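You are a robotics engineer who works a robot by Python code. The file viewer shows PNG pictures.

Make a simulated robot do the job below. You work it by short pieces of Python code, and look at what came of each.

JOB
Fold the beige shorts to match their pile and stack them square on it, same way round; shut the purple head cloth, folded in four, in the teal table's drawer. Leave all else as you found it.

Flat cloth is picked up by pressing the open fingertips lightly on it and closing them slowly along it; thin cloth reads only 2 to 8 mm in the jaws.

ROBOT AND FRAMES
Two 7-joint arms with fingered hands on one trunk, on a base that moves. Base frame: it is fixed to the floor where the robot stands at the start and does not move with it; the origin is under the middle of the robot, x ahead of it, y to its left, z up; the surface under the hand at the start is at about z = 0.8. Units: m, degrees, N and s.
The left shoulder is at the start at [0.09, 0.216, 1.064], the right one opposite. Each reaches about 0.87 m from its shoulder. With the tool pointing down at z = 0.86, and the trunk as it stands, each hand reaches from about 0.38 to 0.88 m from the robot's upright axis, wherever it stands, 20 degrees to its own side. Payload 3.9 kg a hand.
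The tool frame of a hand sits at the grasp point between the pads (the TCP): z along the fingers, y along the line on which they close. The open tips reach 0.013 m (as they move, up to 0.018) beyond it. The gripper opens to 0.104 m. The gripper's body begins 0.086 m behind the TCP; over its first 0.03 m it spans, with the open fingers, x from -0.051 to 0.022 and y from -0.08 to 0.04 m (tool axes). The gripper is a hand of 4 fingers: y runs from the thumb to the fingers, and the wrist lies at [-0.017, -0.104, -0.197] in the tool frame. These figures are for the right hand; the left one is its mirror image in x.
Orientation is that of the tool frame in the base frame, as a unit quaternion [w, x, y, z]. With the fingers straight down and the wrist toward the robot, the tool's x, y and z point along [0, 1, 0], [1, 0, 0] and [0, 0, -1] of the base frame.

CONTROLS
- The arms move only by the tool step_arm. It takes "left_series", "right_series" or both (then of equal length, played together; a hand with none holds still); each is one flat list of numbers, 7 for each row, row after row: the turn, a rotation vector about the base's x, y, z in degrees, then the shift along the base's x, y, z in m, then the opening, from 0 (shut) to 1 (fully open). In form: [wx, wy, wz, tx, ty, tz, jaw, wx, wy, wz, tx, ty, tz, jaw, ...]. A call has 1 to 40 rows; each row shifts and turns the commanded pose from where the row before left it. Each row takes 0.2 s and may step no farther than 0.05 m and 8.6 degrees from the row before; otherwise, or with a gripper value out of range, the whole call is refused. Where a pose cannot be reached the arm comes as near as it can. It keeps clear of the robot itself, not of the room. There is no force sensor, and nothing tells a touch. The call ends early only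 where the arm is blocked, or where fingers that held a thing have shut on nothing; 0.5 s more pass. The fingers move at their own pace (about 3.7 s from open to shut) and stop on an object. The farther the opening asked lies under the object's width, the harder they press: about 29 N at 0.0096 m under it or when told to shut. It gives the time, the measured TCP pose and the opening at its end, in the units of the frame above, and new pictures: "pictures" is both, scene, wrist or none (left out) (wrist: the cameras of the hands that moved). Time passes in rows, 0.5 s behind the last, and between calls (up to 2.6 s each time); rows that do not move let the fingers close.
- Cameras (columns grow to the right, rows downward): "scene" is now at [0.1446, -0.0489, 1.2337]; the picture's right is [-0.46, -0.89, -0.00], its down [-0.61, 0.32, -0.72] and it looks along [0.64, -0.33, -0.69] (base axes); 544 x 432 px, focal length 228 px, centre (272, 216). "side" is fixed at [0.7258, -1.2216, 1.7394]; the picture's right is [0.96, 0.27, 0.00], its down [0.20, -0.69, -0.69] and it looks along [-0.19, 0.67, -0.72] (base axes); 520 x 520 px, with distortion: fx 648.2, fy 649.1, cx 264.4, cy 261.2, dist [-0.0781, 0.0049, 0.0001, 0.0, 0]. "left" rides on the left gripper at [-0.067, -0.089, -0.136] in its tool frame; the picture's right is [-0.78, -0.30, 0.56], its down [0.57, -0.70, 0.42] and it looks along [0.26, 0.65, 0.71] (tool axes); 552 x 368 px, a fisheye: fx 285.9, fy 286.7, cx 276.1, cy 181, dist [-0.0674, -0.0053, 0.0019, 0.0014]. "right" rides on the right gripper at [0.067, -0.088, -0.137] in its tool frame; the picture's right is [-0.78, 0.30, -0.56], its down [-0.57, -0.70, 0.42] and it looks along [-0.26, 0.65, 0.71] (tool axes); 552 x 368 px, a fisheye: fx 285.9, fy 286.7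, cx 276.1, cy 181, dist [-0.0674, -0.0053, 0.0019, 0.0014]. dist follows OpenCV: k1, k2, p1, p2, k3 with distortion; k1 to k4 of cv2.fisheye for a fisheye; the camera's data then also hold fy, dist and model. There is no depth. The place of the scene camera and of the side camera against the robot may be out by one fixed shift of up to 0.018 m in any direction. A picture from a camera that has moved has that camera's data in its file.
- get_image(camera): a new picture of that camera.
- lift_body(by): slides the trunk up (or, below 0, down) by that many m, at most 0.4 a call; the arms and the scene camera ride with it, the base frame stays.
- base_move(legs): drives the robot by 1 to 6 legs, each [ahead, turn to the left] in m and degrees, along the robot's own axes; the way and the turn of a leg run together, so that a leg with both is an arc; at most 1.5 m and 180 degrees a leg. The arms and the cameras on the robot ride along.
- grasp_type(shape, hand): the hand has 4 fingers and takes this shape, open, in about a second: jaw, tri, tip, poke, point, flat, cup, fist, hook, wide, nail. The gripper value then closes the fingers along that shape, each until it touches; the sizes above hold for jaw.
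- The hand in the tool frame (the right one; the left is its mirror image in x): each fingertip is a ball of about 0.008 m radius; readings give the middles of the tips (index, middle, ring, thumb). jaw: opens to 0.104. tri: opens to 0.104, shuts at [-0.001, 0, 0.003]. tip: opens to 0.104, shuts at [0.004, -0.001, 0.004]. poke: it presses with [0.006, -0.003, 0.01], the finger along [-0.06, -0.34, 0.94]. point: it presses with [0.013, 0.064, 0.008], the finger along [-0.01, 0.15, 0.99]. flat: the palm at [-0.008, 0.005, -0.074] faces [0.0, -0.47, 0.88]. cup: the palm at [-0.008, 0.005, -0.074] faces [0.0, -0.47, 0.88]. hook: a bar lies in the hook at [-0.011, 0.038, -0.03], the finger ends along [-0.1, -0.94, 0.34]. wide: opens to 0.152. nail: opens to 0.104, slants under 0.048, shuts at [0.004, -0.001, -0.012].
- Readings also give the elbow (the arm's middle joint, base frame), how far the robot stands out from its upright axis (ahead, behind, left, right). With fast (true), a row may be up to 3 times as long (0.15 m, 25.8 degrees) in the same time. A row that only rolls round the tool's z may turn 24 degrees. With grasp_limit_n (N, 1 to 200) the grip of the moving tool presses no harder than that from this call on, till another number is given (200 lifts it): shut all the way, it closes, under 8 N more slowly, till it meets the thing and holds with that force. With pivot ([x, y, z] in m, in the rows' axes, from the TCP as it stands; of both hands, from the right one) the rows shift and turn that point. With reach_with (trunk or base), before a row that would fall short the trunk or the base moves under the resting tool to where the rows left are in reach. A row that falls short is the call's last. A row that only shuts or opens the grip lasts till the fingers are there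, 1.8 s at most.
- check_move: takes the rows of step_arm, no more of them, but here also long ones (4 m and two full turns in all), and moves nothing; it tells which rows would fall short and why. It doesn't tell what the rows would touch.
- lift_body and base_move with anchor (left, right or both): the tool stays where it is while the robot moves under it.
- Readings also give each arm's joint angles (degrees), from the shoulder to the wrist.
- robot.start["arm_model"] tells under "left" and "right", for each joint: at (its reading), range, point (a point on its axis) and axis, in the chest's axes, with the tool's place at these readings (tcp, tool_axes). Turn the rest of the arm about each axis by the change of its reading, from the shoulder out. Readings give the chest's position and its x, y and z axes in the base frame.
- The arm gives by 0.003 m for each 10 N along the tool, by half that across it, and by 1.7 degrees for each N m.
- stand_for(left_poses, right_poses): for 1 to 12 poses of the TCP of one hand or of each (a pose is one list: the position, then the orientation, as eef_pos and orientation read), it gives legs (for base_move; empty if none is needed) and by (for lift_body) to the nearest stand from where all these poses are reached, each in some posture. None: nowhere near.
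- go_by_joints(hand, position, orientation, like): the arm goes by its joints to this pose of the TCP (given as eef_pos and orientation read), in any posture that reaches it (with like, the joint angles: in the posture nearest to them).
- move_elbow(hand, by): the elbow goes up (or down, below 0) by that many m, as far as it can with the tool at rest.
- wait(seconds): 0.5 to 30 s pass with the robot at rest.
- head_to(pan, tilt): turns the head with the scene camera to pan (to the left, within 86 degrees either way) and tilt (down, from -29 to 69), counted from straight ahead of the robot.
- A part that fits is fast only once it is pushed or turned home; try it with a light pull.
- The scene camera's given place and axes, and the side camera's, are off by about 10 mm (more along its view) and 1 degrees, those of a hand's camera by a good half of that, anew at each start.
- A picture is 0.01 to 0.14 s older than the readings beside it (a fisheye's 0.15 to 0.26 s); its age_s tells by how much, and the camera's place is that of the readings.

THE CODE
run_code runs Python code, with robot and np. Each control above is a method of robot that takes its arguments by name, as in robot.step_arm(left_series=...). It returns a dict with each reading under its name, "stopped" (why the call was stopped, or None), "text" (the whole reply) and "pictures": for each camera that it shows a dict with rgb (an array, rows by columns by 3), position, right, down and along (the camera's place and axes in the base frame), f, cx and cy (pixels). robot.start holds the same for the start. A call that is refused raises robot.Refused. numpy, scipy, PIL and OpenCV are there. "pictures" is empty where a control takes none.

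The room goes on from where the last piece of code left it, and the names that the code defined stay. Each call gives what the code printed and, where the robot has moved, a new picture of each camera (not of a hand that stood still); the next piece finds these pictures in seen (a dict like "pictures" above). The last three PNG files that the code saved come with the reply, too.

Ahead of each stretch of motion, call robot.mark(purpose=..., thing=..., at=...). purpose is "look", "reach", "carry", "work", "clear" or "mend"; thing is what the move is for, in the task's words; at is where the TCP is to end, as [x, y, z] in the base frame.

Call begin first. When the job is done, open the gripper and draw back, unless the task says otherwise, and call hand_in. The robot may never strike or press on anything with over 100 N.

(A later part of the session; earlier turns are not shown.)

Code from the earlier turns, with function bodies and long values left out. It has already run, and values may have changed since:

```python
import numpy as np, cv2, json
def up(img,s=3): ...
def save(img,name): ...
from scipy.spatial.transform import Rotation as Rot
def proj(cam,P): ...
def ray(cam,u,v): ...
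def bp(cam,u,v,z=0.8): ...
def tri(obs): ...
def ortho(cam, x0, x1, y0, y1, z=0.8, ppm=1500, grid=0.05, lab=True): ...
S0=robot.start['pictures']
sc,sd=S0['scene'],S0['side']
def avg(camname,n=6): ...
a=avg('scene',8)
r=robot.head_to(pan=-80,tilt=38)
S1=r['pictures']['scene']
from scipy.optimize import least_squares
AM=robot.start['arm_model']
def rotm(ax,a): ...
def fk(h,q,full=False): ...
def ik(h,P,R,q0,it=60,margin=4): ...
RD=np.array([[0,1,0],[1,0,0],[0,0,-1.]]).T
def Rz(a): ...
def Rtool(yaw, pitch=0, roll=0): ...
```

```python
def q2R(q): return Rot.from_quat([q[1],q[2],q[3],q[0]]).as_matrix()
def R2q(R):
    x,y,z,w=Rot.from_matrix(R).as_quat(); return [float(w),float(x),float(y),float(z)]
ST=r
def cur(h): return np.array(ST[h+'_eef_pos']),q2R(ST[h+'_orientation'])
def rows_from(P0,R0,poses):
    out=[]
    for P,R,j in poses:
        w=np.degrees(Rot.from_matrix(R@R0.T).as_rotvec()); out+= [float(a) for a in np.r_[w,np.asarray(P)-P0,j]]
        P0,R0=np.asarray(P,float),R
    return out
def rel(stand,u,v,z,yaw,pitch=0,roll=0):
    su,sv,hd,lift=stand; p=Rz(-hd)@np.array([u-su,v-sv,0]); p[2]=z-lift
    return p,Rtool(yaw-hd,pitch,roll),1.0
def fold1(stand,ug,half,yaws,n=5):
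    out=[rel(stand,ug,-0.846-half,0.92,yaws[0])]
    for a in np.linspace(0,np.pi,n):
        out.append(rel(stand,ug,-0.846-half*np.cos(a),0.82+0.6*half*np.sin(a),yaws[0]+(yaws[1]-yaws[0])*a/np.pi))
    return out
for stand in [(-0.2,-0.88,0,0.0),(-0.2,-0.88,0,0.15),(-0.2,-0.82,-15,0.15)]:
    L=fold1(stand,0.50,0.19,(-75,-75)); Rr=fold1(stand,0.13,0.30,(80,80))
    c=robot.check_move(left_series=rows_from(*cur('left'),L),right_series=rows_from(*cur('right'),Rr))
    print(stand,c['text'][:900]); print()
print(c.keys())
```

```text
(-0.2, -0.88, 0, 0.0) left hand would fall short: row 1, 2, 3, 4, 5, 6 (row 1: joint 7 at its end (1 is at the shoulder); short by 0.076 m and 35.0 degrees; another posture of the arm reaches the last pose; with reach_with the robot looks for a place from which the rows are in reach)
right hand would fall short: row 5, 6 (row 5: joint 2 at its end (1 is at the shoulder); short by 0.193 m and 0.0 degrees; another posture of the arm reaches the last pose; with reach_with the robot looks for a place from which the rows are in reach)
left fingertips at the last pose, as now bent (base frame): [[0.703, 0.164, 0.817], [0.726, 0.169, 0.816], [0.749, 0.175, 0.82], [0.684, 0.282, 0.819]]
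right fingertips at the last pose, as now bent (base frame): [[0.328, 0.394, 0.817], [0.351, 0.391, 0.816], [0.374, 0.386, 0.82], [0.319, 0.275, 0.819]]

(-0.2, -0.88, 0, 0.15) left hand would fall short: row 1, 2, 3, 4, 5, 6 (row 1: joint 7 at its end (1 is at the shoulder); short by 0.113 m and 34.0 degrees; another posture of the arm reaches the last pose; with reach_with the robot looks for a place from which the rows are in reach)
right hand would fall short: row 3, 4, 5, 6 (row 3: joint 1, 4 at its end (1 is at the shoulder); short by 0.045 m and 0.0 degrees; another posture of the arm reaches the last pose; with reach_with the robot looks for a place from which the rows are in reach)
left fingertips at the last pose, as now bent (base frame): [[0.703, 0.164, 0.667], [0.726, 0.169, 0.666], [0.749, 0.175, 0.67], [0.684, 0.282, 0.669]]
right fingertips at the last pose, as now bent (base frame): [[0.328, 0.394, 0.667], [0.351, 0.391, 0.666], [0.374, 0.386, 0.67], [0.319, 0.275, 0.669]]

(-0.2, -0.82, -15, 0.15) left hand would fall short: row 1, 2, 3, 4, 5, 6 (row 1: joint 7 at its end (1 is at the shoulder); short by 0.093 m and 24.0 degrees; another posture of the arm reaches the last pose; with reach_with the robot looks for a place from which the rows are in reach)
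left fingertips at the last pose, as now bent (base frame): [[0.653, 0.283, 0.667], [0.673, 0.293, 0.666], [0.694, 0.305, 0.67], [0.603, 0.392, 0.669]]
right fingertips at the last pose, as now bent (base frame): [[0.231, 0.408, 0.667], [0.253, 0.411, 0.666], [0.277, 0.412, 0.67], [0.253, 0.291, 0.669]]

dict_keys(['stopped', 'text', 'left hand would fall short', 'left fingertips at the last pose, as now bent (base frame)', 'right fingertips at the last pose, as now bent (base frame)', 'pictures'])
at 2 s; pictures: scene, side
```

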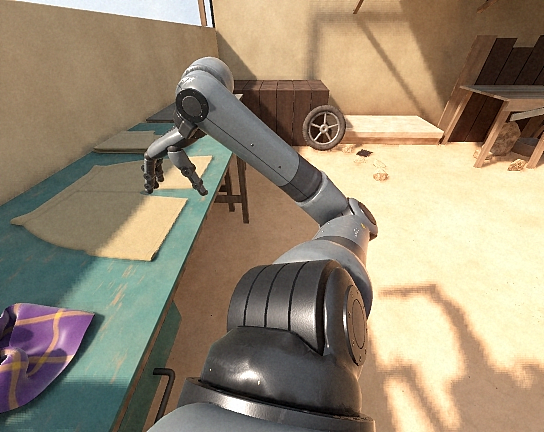

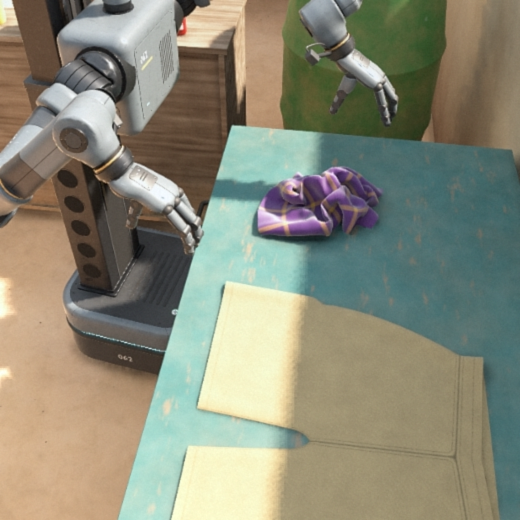

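```python
def bfk(h,Q):
    m=AM[h]; N=len(Q); R=np.tile(np.eye(3),(N,1,1)); t=np.zeros((N,3)); pts=[]; axs=[]
    for i in range(7):
        p=np.array(m['point'][i]); a=np.array(m['axis'][i]); a=a/np.linalg.norm(a)
        pts.append(R@p+t); axs.append(R@a)
        K=np.array([[0,-a[2],a[1]],[a[2],0,-a[0]],[-a[1],a[0],0]]); an=np.radians(Q[:,i]-m['at'][i])[:,None,None]
        Ri=np.eye(3)+np.sin(an)*K+(1-np.cos(an))*(K@K)
        t=np.einsum('nij,nj->ni',R,p-Ri@p)+t; R=R@Ri
    return R@np.array(m['tcp'])+t, R@np.array(m['tool_axes']).T, np.stack(pts,1), np.stack(axs,1)
def bik(h,P,R,Q,it=50,margin=5):
    rg=np.array(AM[h]['range']); lo=rg[:,0]+margin; hi=rg[:,1]-margin; Q=np.clip(Q.copy(),lo,hi)
    for k in range(it):
        p,r,pts,axs=bfk(h,Q)
        e=np.c_[P-p,0.2*Rot.from_matrix(R@r.transpose(0,2,1)).as_rotvec()]
        if k==it-1: break
        J=np.concatenate([np.cross(axs,p[:,None]-pts),0.2*axs],2).transpose(0,2,1); free=np.ones((len(Q),1,7))
        for _ in range(2):
            Jf=J*free; dq=(Jf.transpose(0,2,1)@np.linalg.solve(Jf@Jf.transpose(0,2,1)+4e-4*np.eye(6),e[...,None]))[...,0]
            free=free*(~(((Q<=lo)&(dq<0))|((Q>=hi)&(dq>0))))[:,None,:]
        s=np.abs(dq).max(1,keepdims=True); Q=np.clip(Q+np.degrees(dq*np.minimum(1,0.35/np.maximum(s,1e-9))),lo,hi)
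    return Q,np.linalg.norm(e,axis=1),pts
rng=np.random.default_rng(0)
def seeds(h,n):
    rg=np.array(AM[h]['range']); s=rng.uniform(rg[:,0]*0.8,rg[:,1]*0.8,(n,7)); s[0]=AM[h]['at']; return s
import time
def rmap(h,z,yaw,ns=8):
    xs=np.arange(0.9,0.19,-0.05); ys=np.arange(0.7,-0.71,-0.05)
    G=np.array([[x,y,z-1.04] for x in xs for y in ys]); N=len(G)
    Q,e,pts=bik(h,np.repeat(G,ns,0),np.tile(Rtool(yaw),(N*ns,1,1)),np.tile(seeds(h,ns),(N,1)),it=40)
    ok=((e<0.002)&(pts[:,3,2]+1.04>z+0.1)).reshape(len(xs),len(ys),ns).any(2)
    return xs,ys,ok
t=time.time()
for z in (0.81,0.66):
    ms=[rmap('right',z,yw) for yw in (-90,-45,0,45,90)]
    print('z',z,'yaws -90,-45,0,45,90; columns y=.7..-.7')
    for i,x in enumerate(ms[0][0]):
        print('%.2f '%x+'  '.join(''.join(('#' if o else '.') if j!=14 else ('|' if o else ':') for j,o in enumerate(m[2][i])) for m in ms))
print(time.time()-t)
```

```text
z 0.81 yaws -90,-45,0,45,90; columns y=.7..-.7
0.90 ..............:..............  ..............:..............  ..............:..............  ..............:..............  ..............:..............
0.85 ..............:..............  ..............:..............  ..............:..............  ..............:..............  ..............:..............
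0.80 ..............:..............  ..............:..######......  ..............|########......  ..............:..............  ..............:..............
0.75 ..............:..............  ..............|###...#####...  ............##|##########....  ............##|#######.......  ..............:..............
0.70 ..............:.##########...  .............#|......#######.  ..........####|############..  ..........####|#########.....  ..............|#####.........
0.65 ..............|#############.  ...........##.:.....#########  .........#####|#############.  .........#####|##########....  ...........###|########......
0.60 .............#|##############  ..........##..:......########  .........#####|##############  ........######|###########...  .........#####|#########.....
0.55 ............##|##############  ..........##..:.....#########  ........######|##############  .......#######|############..  ........######|##########....
0.50 ...........###|##############  ..........###.:....##########  ........######|##############  .......#.#.###|#############.  .......#######|###########...
0.45 ...........###|##############  .........####.:......########  .......#######|......########  ......##.....#|##############  .......#######|############..
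0.40 ..........####|##############  .........#####:.........#####  .......#######:......########  ......#.#.....:.#############  ......########|#############.
0.35 ..........####|##############  .........#####:..........####  .......######.:......########  ......#.....#.:##.###########  ......########|#############.
0.30 ..........####|##############  .........#####|..........####  ........####..:.......#######  ......#....#..:.....#########  ......########|##############
0.25 ..........####|###......#####  .........#####|#........#.###  ........####..:.......#######  ......##......:......########  ......########:...##.########
0.20 ..........####|##........####  ..........####|#........#.###  ........####..:........######  .......#......:......########  ......#######.:.....#########
z 0.66 yaws -90,-45,0,45,90; columns y=.7..-.7
0.90 ..............:..............  ..............:..............  ..............:..............  ..............:..............  ..............:..............
0.85 ..............:..............  ..............:..............  ..............:..............  ..............:..............  ..............:..............
0.80 ..............:..............  ..............:..............  ..............:.#####........  ..............:..............  ..............:..............
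0.75 ..............:..............  ..............:.#########....  .............#|#########.....  ..............|#####.........  ..............:..............
0.70 ..............:...######.....  ..............|############..  ............##|###########...  ............##|########......  ..............:..............
0.65 ..............:############..  ............##|#############.  ..........####|############..  ..........####|#########.....  .............#|######........
0.60 ..............|#############.  ...........###|##############  .........#####|#############.  .........#####|###########...  ..........####|########......
0.55 ............##|##############  ...........###|##############  .........#####|##############  ........######|############..  .........#####|##########....
0.50 ............##|##############  ..........####|##############  .........#####|##############  .......#######|############..  ........######|###########...
0.45 ...........###|##############  ..........####|##############  ........######|##############  .......#######|#############.  .......#######|############..
0.40 ...........###|##############  ..........####|##############  ........######|##############  .......#######|#############.  .......#######|############..
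0.35 ...........###|##############  ..........####|##############  ........######|##############  .......#######|##############  .......#######|#############.
0.30 ...........###|##############  ..........####|#####..#######  .........#####|##...#########  .......#######|##############  .......#######|#############.
0.25 ...........###|##############  ...........###|####....######  .........#####|##....########  .......#######|...###########  .......#######|##############
0.20 ...........###|#####..#######  ...........###|###.....######  .........#####|#.....########  ........######:....##########  .......#######|##############
8.098378658294678
at 2 s; pictures: none, as the robot has not moved
```

```python
print('counter bottom',bp(sd,24,209,0),bp(sd,130,214,0),bp(sd,195,221,0))
print('base side pts',[bp(sd,u/2.5,v/2.5,0.2) for u,v in [(165,790),(240,850),(400,882)]])
def simlegs(legs,s=(0,0,0)):
    x,y,h=s; tr=[]
    for d,t in legs:
        for i in range(50):
            h+=t/100; x+=d/50*np.cos(np.radians(h)); y+=d/50*np.sin(np.radians(h)); h+=t/100; tr.append((x,y,h))
    return np.array(tr)
def solve_legs(mk,x0,goal,s):
    f=lambda p:(simlegs(mk(p),s)[-1]-goal)*[1,1,0.01]
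    o=least_squares(f,x0); return [[round(float(a),3),round(float(b),1)] for a,b in mk(o.x)],o.cost
legs,c=solve_legs(lambda p:[[-0.06,-p[0]],[p[1],0],[0.16,p[2]]],[80,0.7,88],np.array([0.195,-0.808,8]),(-0.0016,-0.0005,0))
print(legs,c)
tr=simlegs(legs)
# clearance of base box to the table leg
def clr(tr,p,hx=0.25,hy=0.22):
    d=np.array(p)-tr[:,:2]; a=np.radians(tr[:,2]); lx=d[:,0]*np.cos(a)+d[:,1]*np.sin(a); ly=-d[:,0]*np.sin(a)+d[:,1]*np.cos(a)
    return (np.hypot(np.maximum(abs(lx)-hx+0.07,0),np.maximum(abs(ly)-hy+0.07,0))-0.07).min()
print(clr(tr,(0.30,0.04)),tr[::15])
```

```text
counter bottom [-0.7631  0.4096  0.    ] [-0.328   0.4995  0.    ] [-0.0608  0.5317  0.    ]
base side pts [array([-0.2045, -0.184 ,  0.2   ]), array([-0.0741, -0.2417,  0.2   ]), array([ 0.1271, -0.2316,  0.2   ])]
[[-0.06, -80.8], [0.767, 0.0], [0.16, 88.8]] 4.749485484957194e-27
0.020418319220916234 [[ -0.0012   0.      -1.616 ]
 [ -0.0186   0.0043 -25.856 ]
 [ -0.0326   0.0153 -50.096 ]
 [ -0.041    0.0311 -74.336 ]
 [ -0.015   -0.1308 -80.8   ]
 [  0.0218  -0.358  -80.8   ]
 [  0.0586  -0.5851 -80.8   ]
 [  0.0854  -0.7399 -70.144 ]
 [  0.1115  -0.7798 -43.504 ]
 [  0.1526  -0.8037 -16.864 ]]
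at 2 s; pictures: none, as the robot has not moved
```

```python
legs,c=solve_legs(lambda p:[[-0.14,-p[0]],[p[1],0],[0.16,p[2]]],[80,0.7,88],np.array([0.19,-0.808,8]),(-0.0016,-0.0005,0))
tr=simlegs(legs); print(legs,clr(tr,(0.30,0.04),0.25,0.24))
def show(r):
    global ST
    ST=r
    print('t',r['clock'],'stopped',r['stopped'],'base',r['robot x, y, heading'],'chest z',r['chest position'][2])
    for h in('left','right'): print(h,r[h+'_eef_pos'],r[h+'_orientation'],'open',r[h+'_opening'],'q',r[h+'_joint angles'],'el',r[h+'_elbow'])
    return r
robot.mark(purpose="reach",thing="beige shorts",at=[0.75,-1.0,1.05])
show(robot.lift_body(by=0.12))
r=show(robot.base_move(legs=legs))
print(r['text'][-300:])
r=show(robot.head_to(pan=-15,tilt=48))
S2=avg('scene',6)
save(up(S2['rgb'],3),'s.png')
```

```text
[[-0.14, -77.9], [0.824, 0.0], [0.16, 85.9]] 0.04447911565893642
t 3.7 stopped None base [-0.0016, -0.0005, 0.0] chest z 1.1588
left [0.6077, -0.0301, 1.0813] [-0.003, 0.706, 0.708, 0.0] open 0.1037 q [102.1, 43.5, -76.8, 81.9, -104.8, 77.1, -117.3] el [0.355, 0.2947, 1.274]
right [0.3464, -0.5003, 1.104] [0.004, 0.708, 0.707, 0.003] open 0.1037 q [-29.0, 61.4, 66.5, 131.2, 86.7, -95.1, 9.8] el [-0.021, -0.484, 1.0639]
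t 15.7 stopped None base [0.1806, -0.8028, 8.1] chest z 1.1591
left [0.7856, -0.7449, 1.0835] [-0.002, 0.653, 0.757, 0.0] open 0.1037 q [102.1, 43.6, -76.7, 81.8, -104.8, 77.2, -117.4] el [0.4881, -0.4609, 1.274]
right [0.5946, -1.2482, 1.1046] [0.003, 0.655, 0.755, 0.004] open 0.1037 q [-28.9, 61.5, 66.4, 131.1, 86.7, -95.1, 9.9] el [0.2302, -1.2851, 1.0639]
 -1.2851, 1.0639]
trunk travel left (down, up): [-0.612, 0.328]
robot x, y, heading: [0.1806, -0.8028, 8.1]
stands out: [0.68, 0.24, 0.36, 0.56]
chest position: [0.1801, -0.8033, 1.1591]
chest axes: [[0.9896, 0.1437, 0.0], [-0.1437, 0.9896, 0.0002], [0.0, -0.0002, 1.0]]
head pan, tilt: [-80.1, 38.0]
t 17.4 stopped None base [0.1806, -0.8027, 8.1] chest z 1.1591
left [0.7858, -0.7449, 1.0832] [-0.002, 0.653, 0.757, 0.0] open 0.1037 q [102.1, 43.6, -76.7, 81.8, -104.8, 77.2, -117.4] el [0.4892, -0.4608, 1.2739]
right [0.5947, -1.2482, 1.1046] [0.004, 0.655, 0.755, 0.004] open 0.1037 q [-28.9, 61.5, 66.4, 131.1, 86.7, -95.1, 9.9] el [0.2302, -1.2851, 1.0639]
at 17 s; pictures: scene, right, left, side, s.png
```

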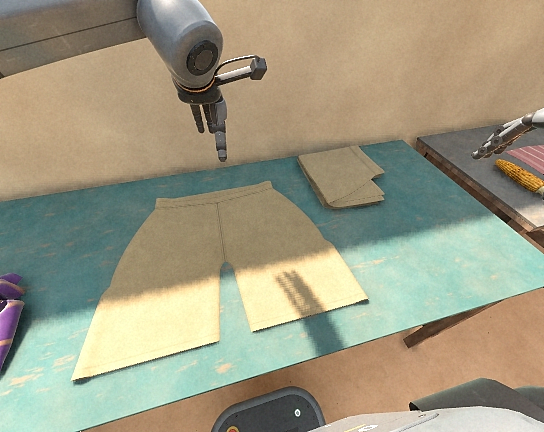

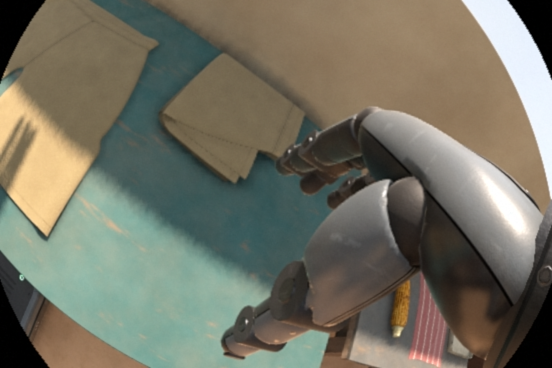

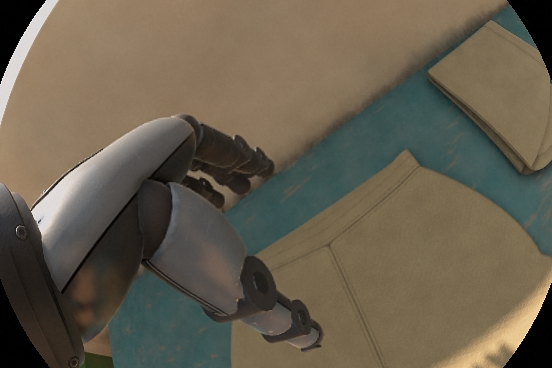

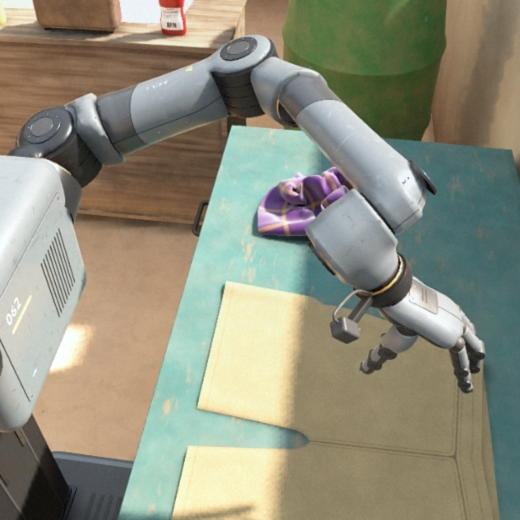

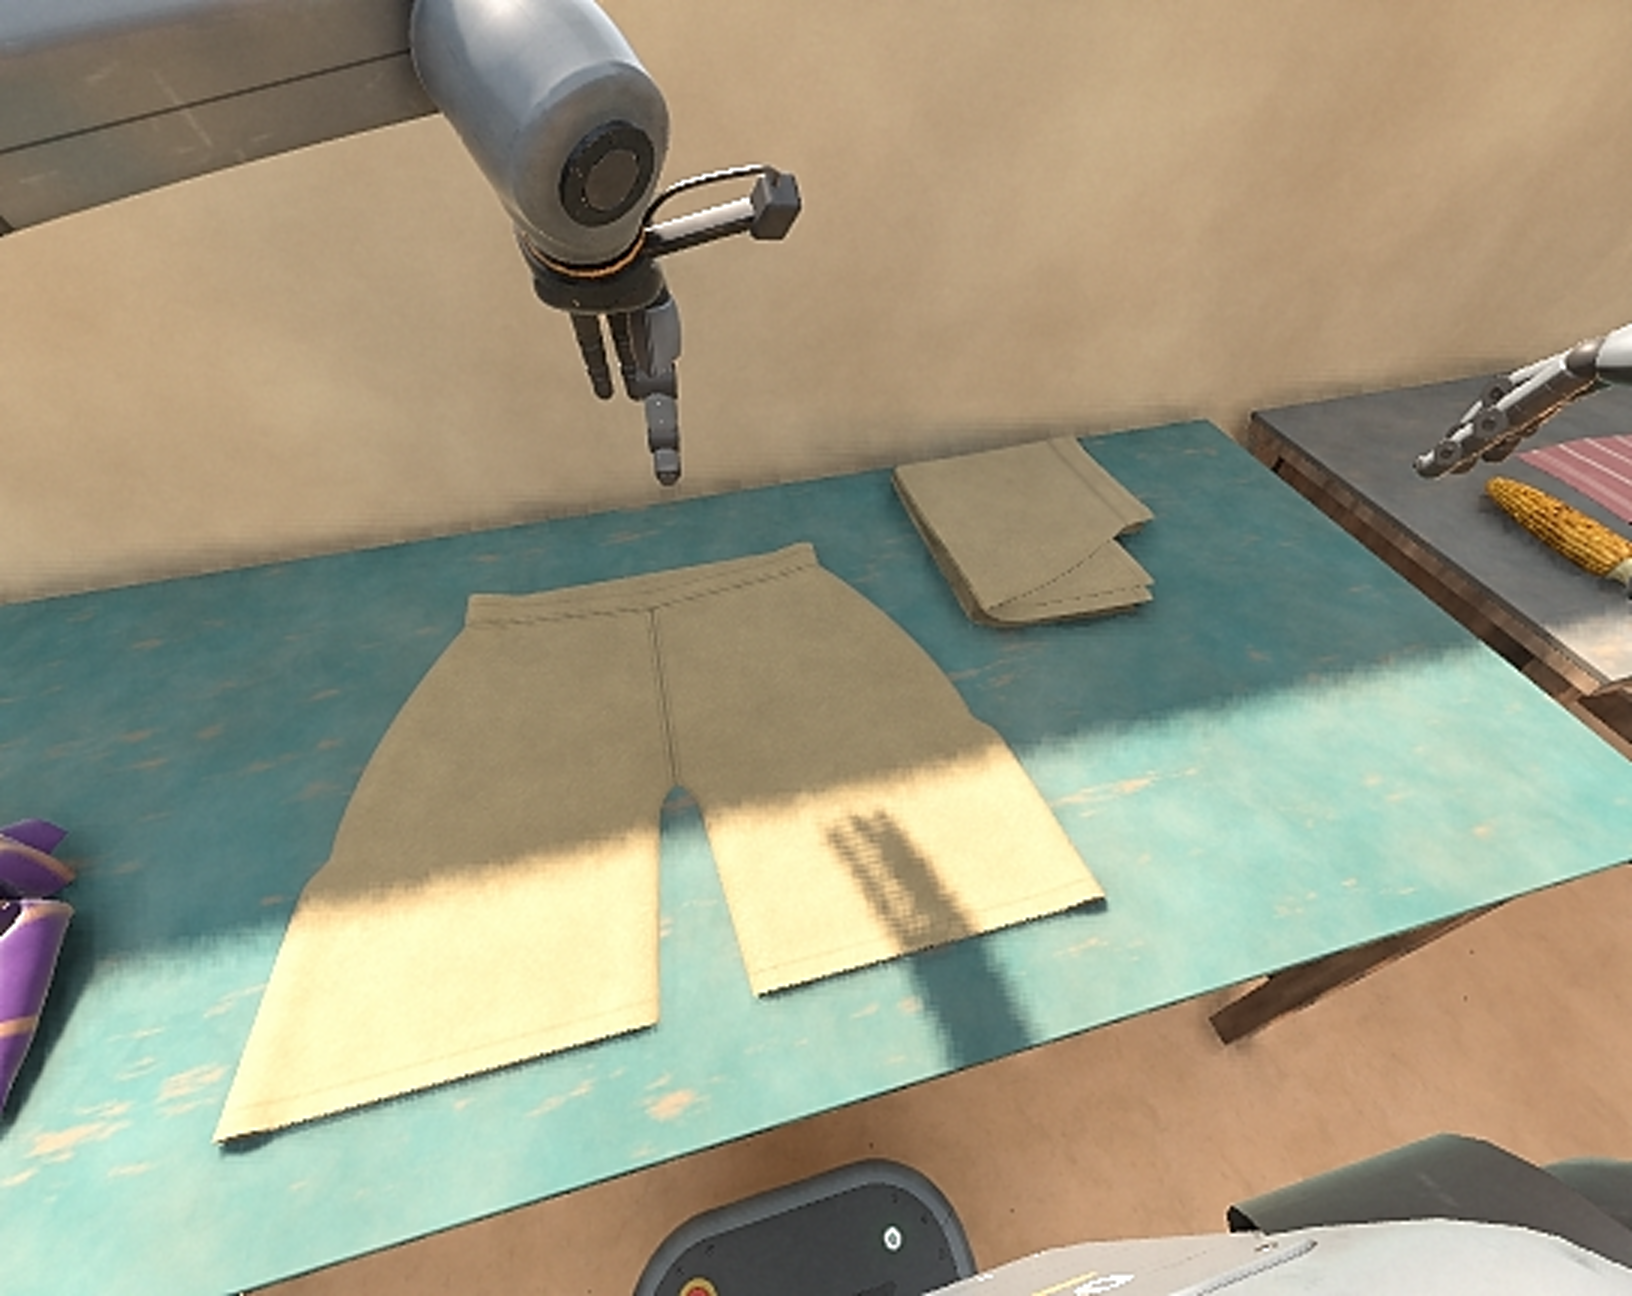

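```python
T0=np.array([0.272,0.081,0]); TH=8.0; RT=Rz(TH)
def toT(p): return (np.asarray(p,float)-T0)@RT
def toB(p): return np.asarray(p,float)@RT.T+T0
def camT(c):
    c=dict(c); c['position']=toT(c['position'])
    for k in('right','down','along'): c[k]=np.asarray(c[k])@RT
    return c
R2=avg('right',6); L2=avg('left',6); D2=avg('side',4)
def bright(im,g=1.5): return np.clip(im.astype(float)*g,0,255).astype(np.uint8)
a=np.hstack([up(bright(R2['rgb'][35:205,145:325]),5),up(bright(L2['rgb'][10:180,402:552],1.8),5)])
save(a,'a.png')
save(up(bright(S2['rgb'][135:220,285:400],1.3),11),'b.png')
save(np.hstack([ortho(camT(c),0.3,0.75,-1.52,-1.12,z=0.835,ppm=1400) for c in (S2,R2,L2)]),'c.png')
```

```text
at 17 s; pictures: a.png, b.png, c.png
```

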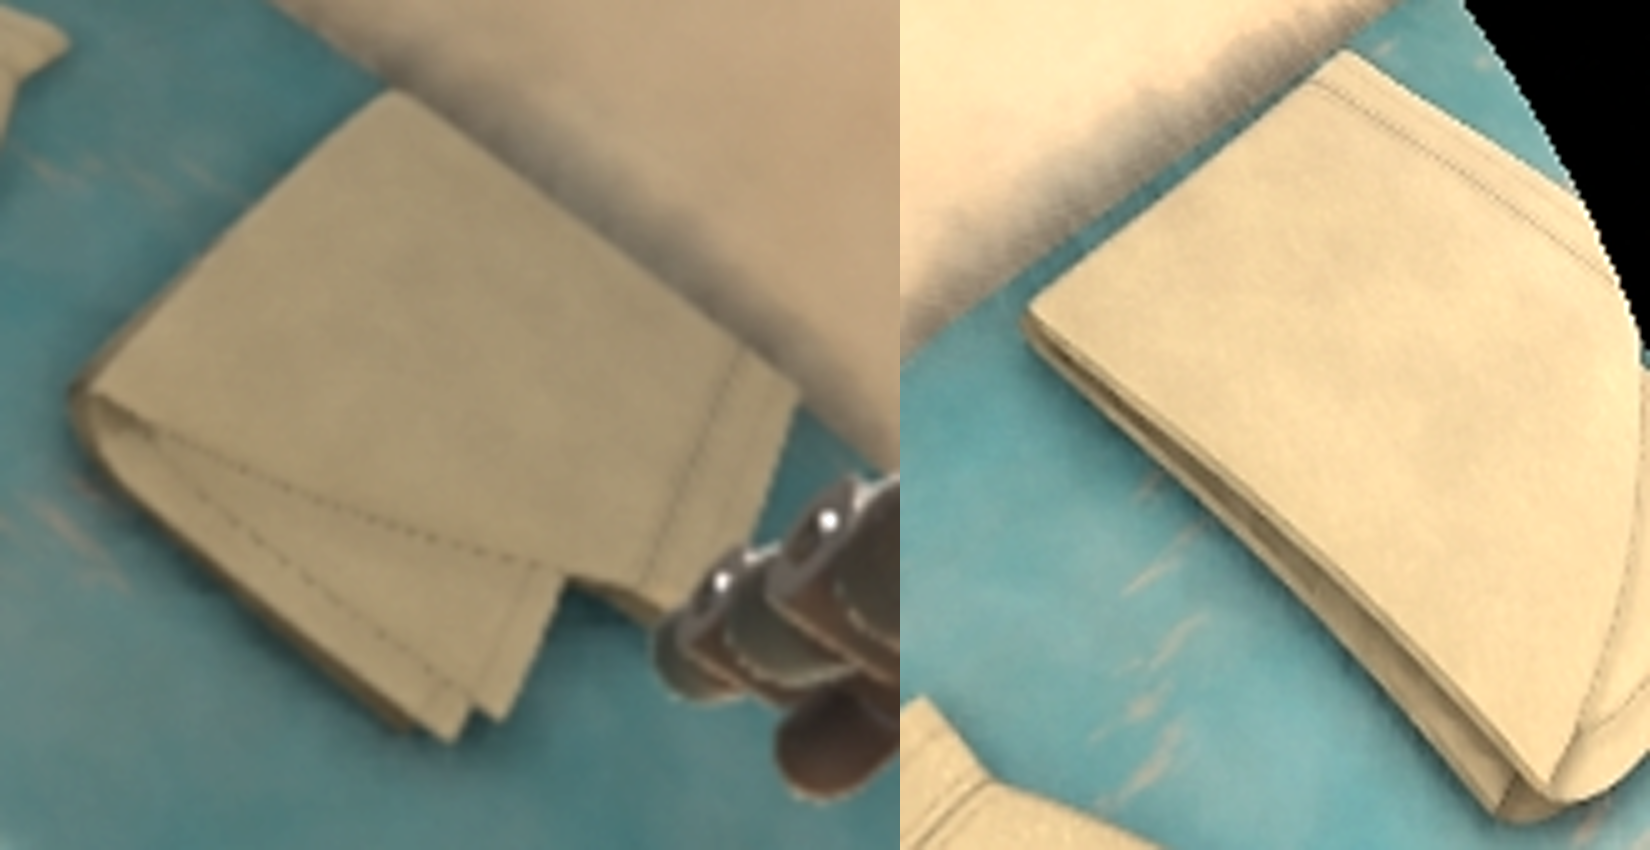

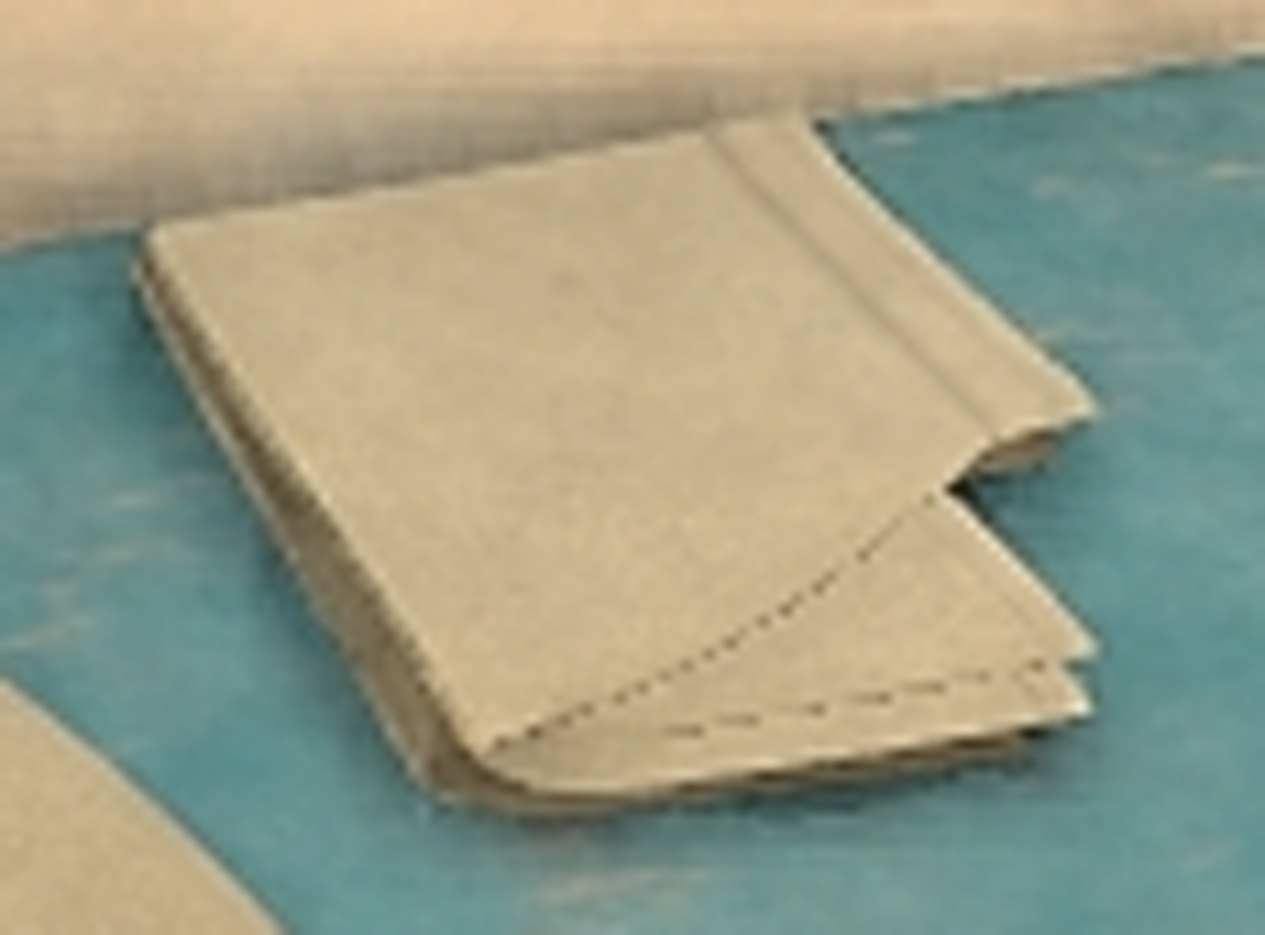

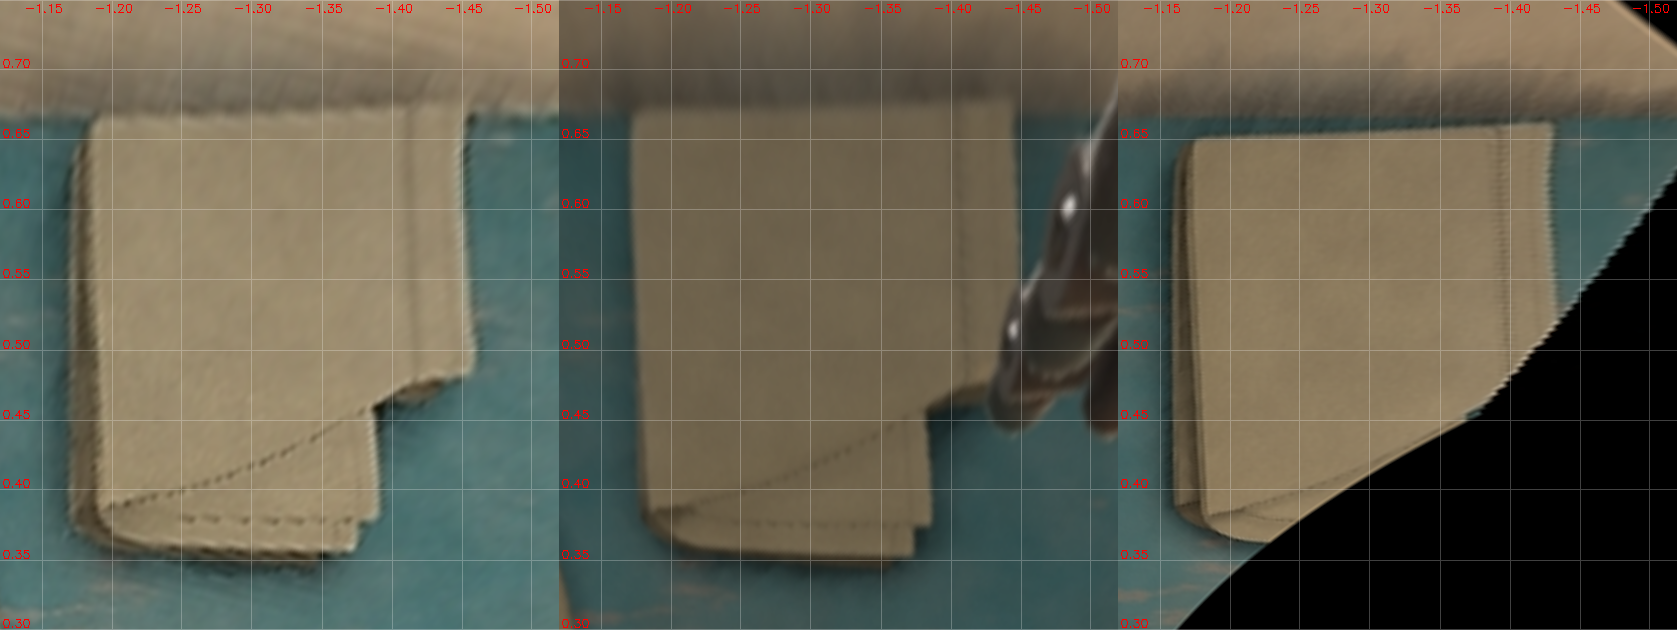

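```python
save(np.vstack([ortho(camT(c),-0.02,0.72,-1.65,-0.4,z=0.81,ppm=1000,grid=0.1) for c in (S2,R2)]),'a.png')
save(np.vstack([ortho(camT(c),-0.02,0.72,-1.65,-0.4,z=0.81,ppm=1000,grid=0.1) for c in (L2,S0['right'])]),'b.png')
```

```text
at 17 s; pictures: a.png, b.png
```

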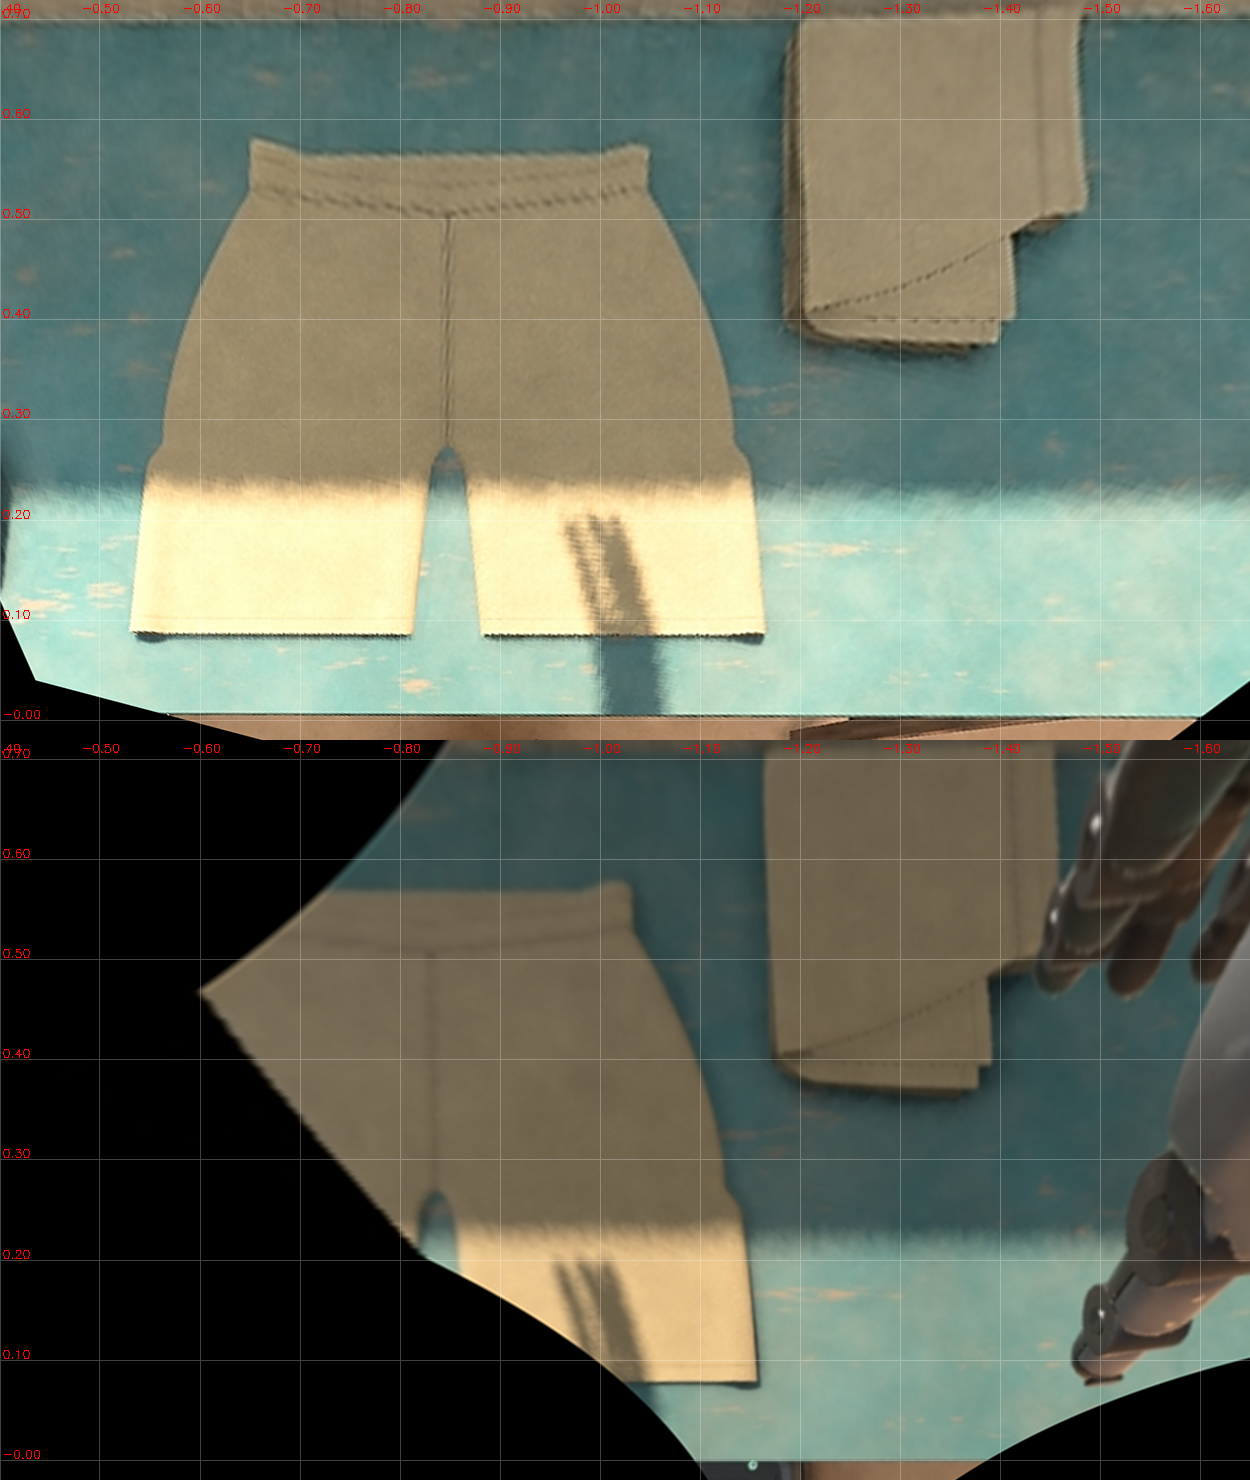

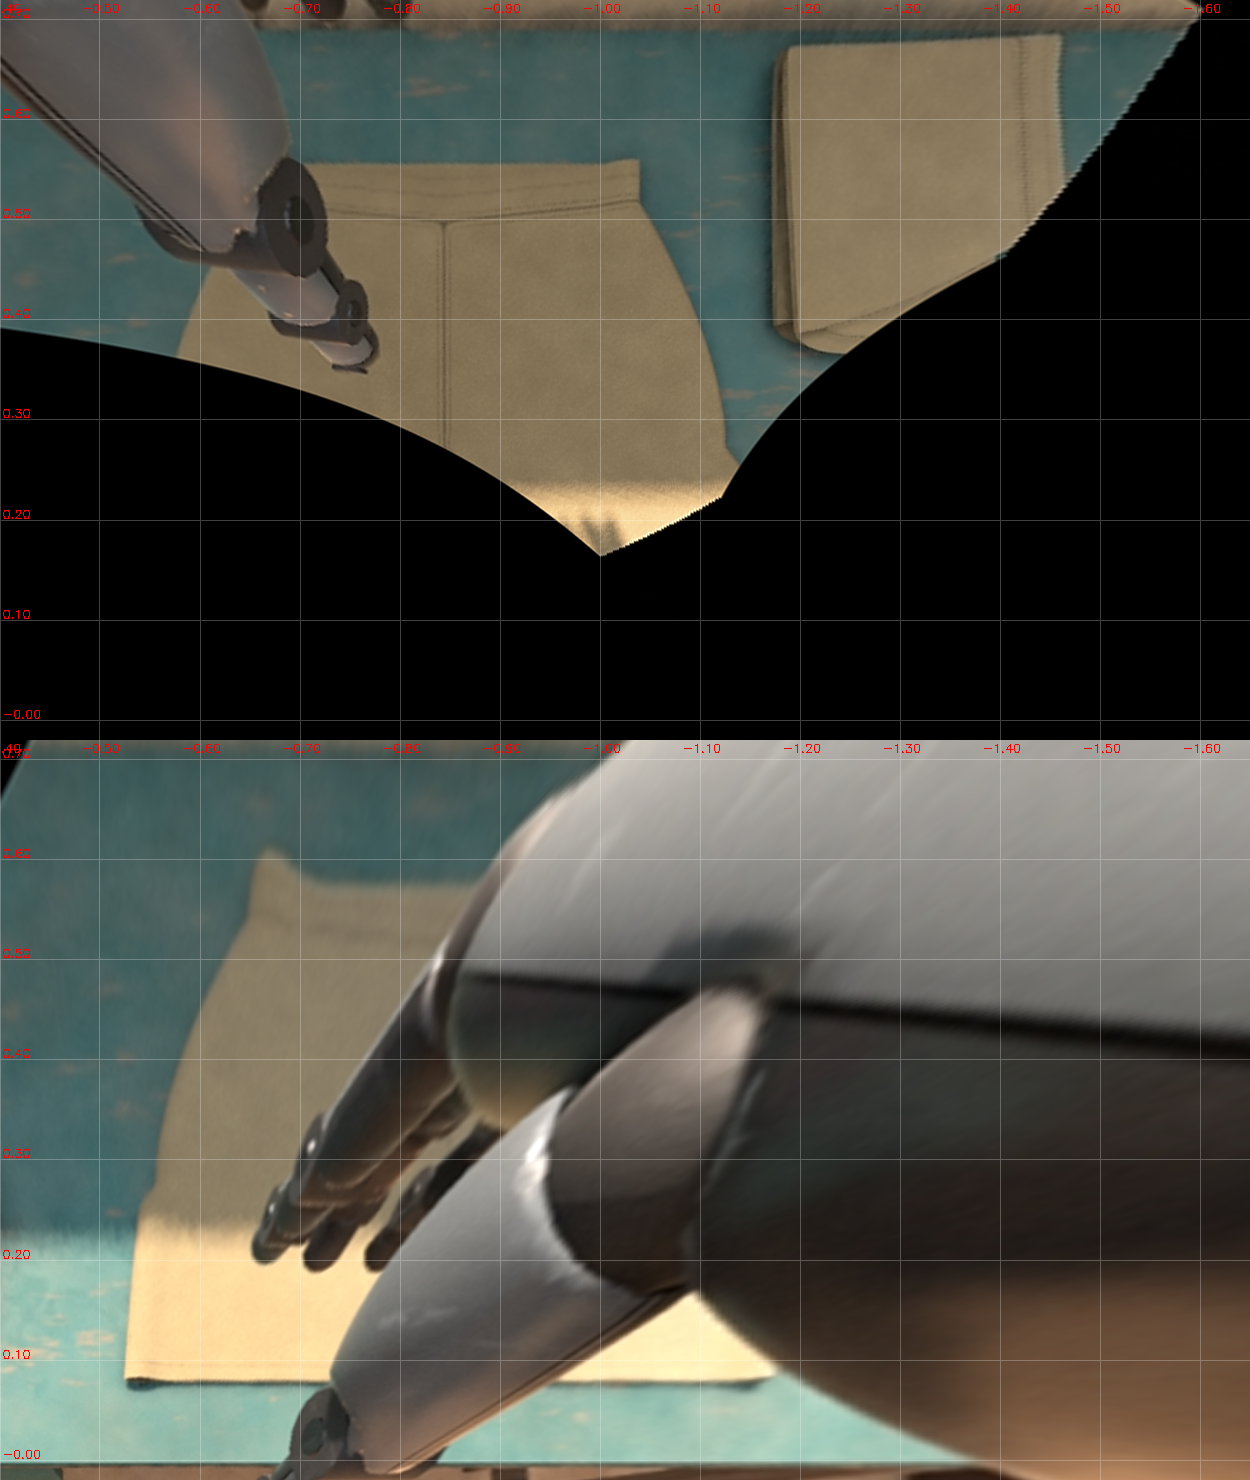

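```python
import scipy.ndimage as ndi
def feat(c,z,box=(0.0,0.70,-1.62,0.0),ppm=500):
    im=ortho(camT(c),*box,z=z,ppm=ppm,grid=0).astype(float)+1
    teal=(im[...,1]>1.08*im[...,0])&(im[...,2]>0.8*im[...,1])&(im[...,1]>40)
    teal=ndi.binary_opening(teal,iterations=2)
    m=ndi.binary_erosion(ndi.binary_closing(teal,iterations=5),iterations=5)
    f=np.log(im[...,0]/im[...,2]); w=m.astype(float)
    f=(ndi.gaussian_filter(f*w,1.2)/(ndi.gaussian_filter(w,1.2)+1e-6)-ndi.gaussian_filter(f*w,6)/(ndi.gaussian_filter(w,6)+1e-6))*w
    return f.astype(np.float32),m
def matches(ca,cb,z,box=(0.0,0.70,-1.62,0.0),ppm=500,hw=22,sr=11,thr=0.62,fa=None,fb=None):
    (A,ma),(B,mb)=fa or feat(ca,z),fb or feat(cb,z); out=[]
    for r in range(hw+sr,A.shape[0]-hw-sr,16):
        for c in range(hw+sr,A.shape[1]-hw-sr,16):
            if ma[r-hw:r+hw+1,c-hw:c+hw+1].mean()<0.7 or mb[r-hw:r+hw+1,c-hw:c+hw+1].mean()<0.7: continue
            s=cv2.matchTemplate(B[r-hw-sr:r+hw+sr+1,c-hw-sr:c+hw+sr+1],A[r-hw:r+hw+1,c-hw:c+hw+1],cv2.TM_CCOEFF_NORMED)
            i,j=np.unravel_index(s.argmax(),s.shape)
            if s[i,j]<thr or min(i,j)==0 or max(i,j)==2*sr: continue
            di=0.5*(s[i-1,j]-s[i+1,j])/(s[i-1,j]-2*s[i,j]+s[i+1,j]); dj=0.5*(s[i,j-1]-s[i,j+1])/(s[i,j-1]-2*s[i,j]+s[i,j+1])
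            Pa=np.array([box[1]-(r+.5)/ppm,box[3]-(c+.5)/ppm,z]); Pb=Pa-np.array([i-sr+di,j-sr+dj,0])/ppm
            out.append((proj(ca,toB(Pa)),proj(cb,toB(Pb))))
    return out
VIEWS=[('scene',a0) for a0 in (sc,S1,S2)]+[('side',sd),('side',D2),('left',S0['left']),('left',L2),('right',S0['right']),('right',R2)]
def loc(c,u,v):
    d=ray(c,u,v); return np.array([d@c['right'],d@c['down'],d@c['along']])
def allmatches(VIEWS,z=0.812):
    F=[feat(c,z) for n,c in VIEWS]; M=[]
    for i in range(len(VIEWS)):
        for j in range(i+1,len(VIEWS)):
            if VIEWS[i][0]=='side' and VIEWS[j][0]=='side': continue
            m=matches(VIEWS[i][1],VIEWS[j][1],z,fa=F[i],fb=F[j])
            if len(m)>=3: M.append((i,j,np.array([loc(VIEWS[i][1],*a) for a,b in m]),np.array([loc(VIEWS[j][1],*b) for a,b in m])))
    return M
M=allmatches(VIEWS); print([(i,j,len(a)) for i,j,a,b in M])
NAMES=['scene','side','left','right']
def corr(c,p):
    c=dict(c); A=np.array([c['right'],c['down'],c['along']]).T
    c['position']=c['position']+A@p[:3]; A=A@Rot.from_rotvec(p[3:6]).as_matrix()
    c['right'],c['down'],c['along']=A.T; return c
def hit(c,l,z):
    d=l@np.array([c['right'],c['down'],c['along']]); t=(z-c['position'][2])/d[:,2]; return c['position']+t[:,None]*d
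def res(x):
    cs=[corr(c,x[6*NAMES.index(n):][:6]) for n,c in VIEWS]; z=x[24]; r=[]
    for i,j,a,b in M: r.append(((hit(cs[i],a,z)-hit(cs[j],b,z))[:,:2]/0.002/max(1,np.sqrt(len(a)/8))).ravel())
    sg=np.r_[[.01]*3,[.014]*3,[.012]*3,[.014]*3,[.004]*3,[.008]*3,[.004]*3,[.008]*3]
    return np.concatenate(r+[x[:24]/sg])
x0=np.r_[np.zeros(24),0.812]; o=least_squares(res,x0,loss='soft_l1'); X=o.x
print(X[:24].reshape(4,6),X[24],np.sqrt(np.mean(res(x0)**2)),np.sqrt(np.mean(res(X)**2)), np.sqrt(np.linalg.inv(o.jac.T@o.jac)[24,24]))
```

```text
[(0, 1, 46), (0, 2, 119), (0, 3, 159), (0, 4, 79), (0, 5, 95), (0, 6, 74), (0, 7, 91), (0, 8, 4), (1, 2, 46), (1, 3, 31), (1, 4, 16), (1, 5, 7), (1, 6, 11), (1, 7, 38), (1, 8, 12), (2, 3, 112), (2, 4, 59), (2, 5, 20), (2, 6, 87), (2, 7, 101), (2, 8, 125), (3, 5, 96), (3, 6, 80), (3, 7, 90), (4, 5, 50), (4, 6, 57), (4, 7, 35), (5, 6, 26), (5, 7, 55), (6, 7, 33), (6, 8, 30), (7, 8, 3)]
[[ 0.0044  0.      0.0065 -0.0043 -0.0083 -0.0005]
 [-0.0014  0.0028 -0.0055 -0.0025  0.008  -0.0015]
 [ 0.0002 -0.0064  0.0029  0.0018  0.0008 -0.0022]
 [ 0.0037 -0.0037  0.0158 -0.009  -0.0057 -0.0051]] 0.8003731436196181 1.5962595048456216 0.17927682711217569 0.0037010001089670453
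at 17 s; pictures: none, as the robot has not moved
```

```python
def C(n,c): return corr(c,X[6*NAMES.index(n):][:6])
def tips(st,h): return np.array(st[h+'_eef_pos'])+np.array(st[h+'_fingertips'])@q2R(st[h+'_orientation']).T
def tipview(n,c,st,h,s=6,half=(70,110)):
    T=tips(st,h); uv0=proj(c,T); uv=proj(C(n,c),T); m=uv.mean(0)
    W=half[0];H=half[1]
    Mx=np.array([[s,0,-s*(m[0]-W)],[0,s,-s*(m[1]-H)]],float)
    im=cv2.warpAffine(bright(c['rgb'],1.5),Mx,(2*W*s,2*H*s),flags=cv2.INTER_CUBIC)
    for t,a,b in zip(T,uv0,uv):
        rad=int(0.008*c['f']/np.linalg.norm(t-c['position'])*s)
        cv2.circle(im,tuple(int(x) for x in Mx@np.r_[a,1]),rad,(255,0,0),1); cv2.circle(im,tuple(int(x) for x in Mx@np.r_[b,1]),rad,(0,255,0),1)
    return im
save(np.hstack([tipview('right',R2,ST,'right',4,(90,135)),tipview('left',L2,ST,'left',4,(90,135))]),'a.png')
save(np.vstack([np.hstack([tipview('scene',sc,robot.start,'left',6,(45,40)),tipview('scene',sc,robot.start,'right',6,(45,40)),tipview('scene',S2,ST,'left',6,(45,40))]),
  np.hstack([tipview('side',sd,robot.start,'left',3,(90,80)),tipview('side',sd,robot.start,'right',3,(90,80)),tipview('side',D2,ST,'left',3,(90,80))])]),'b.png')
```

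```text
at 17 s; pictures: a.png, b.png
```

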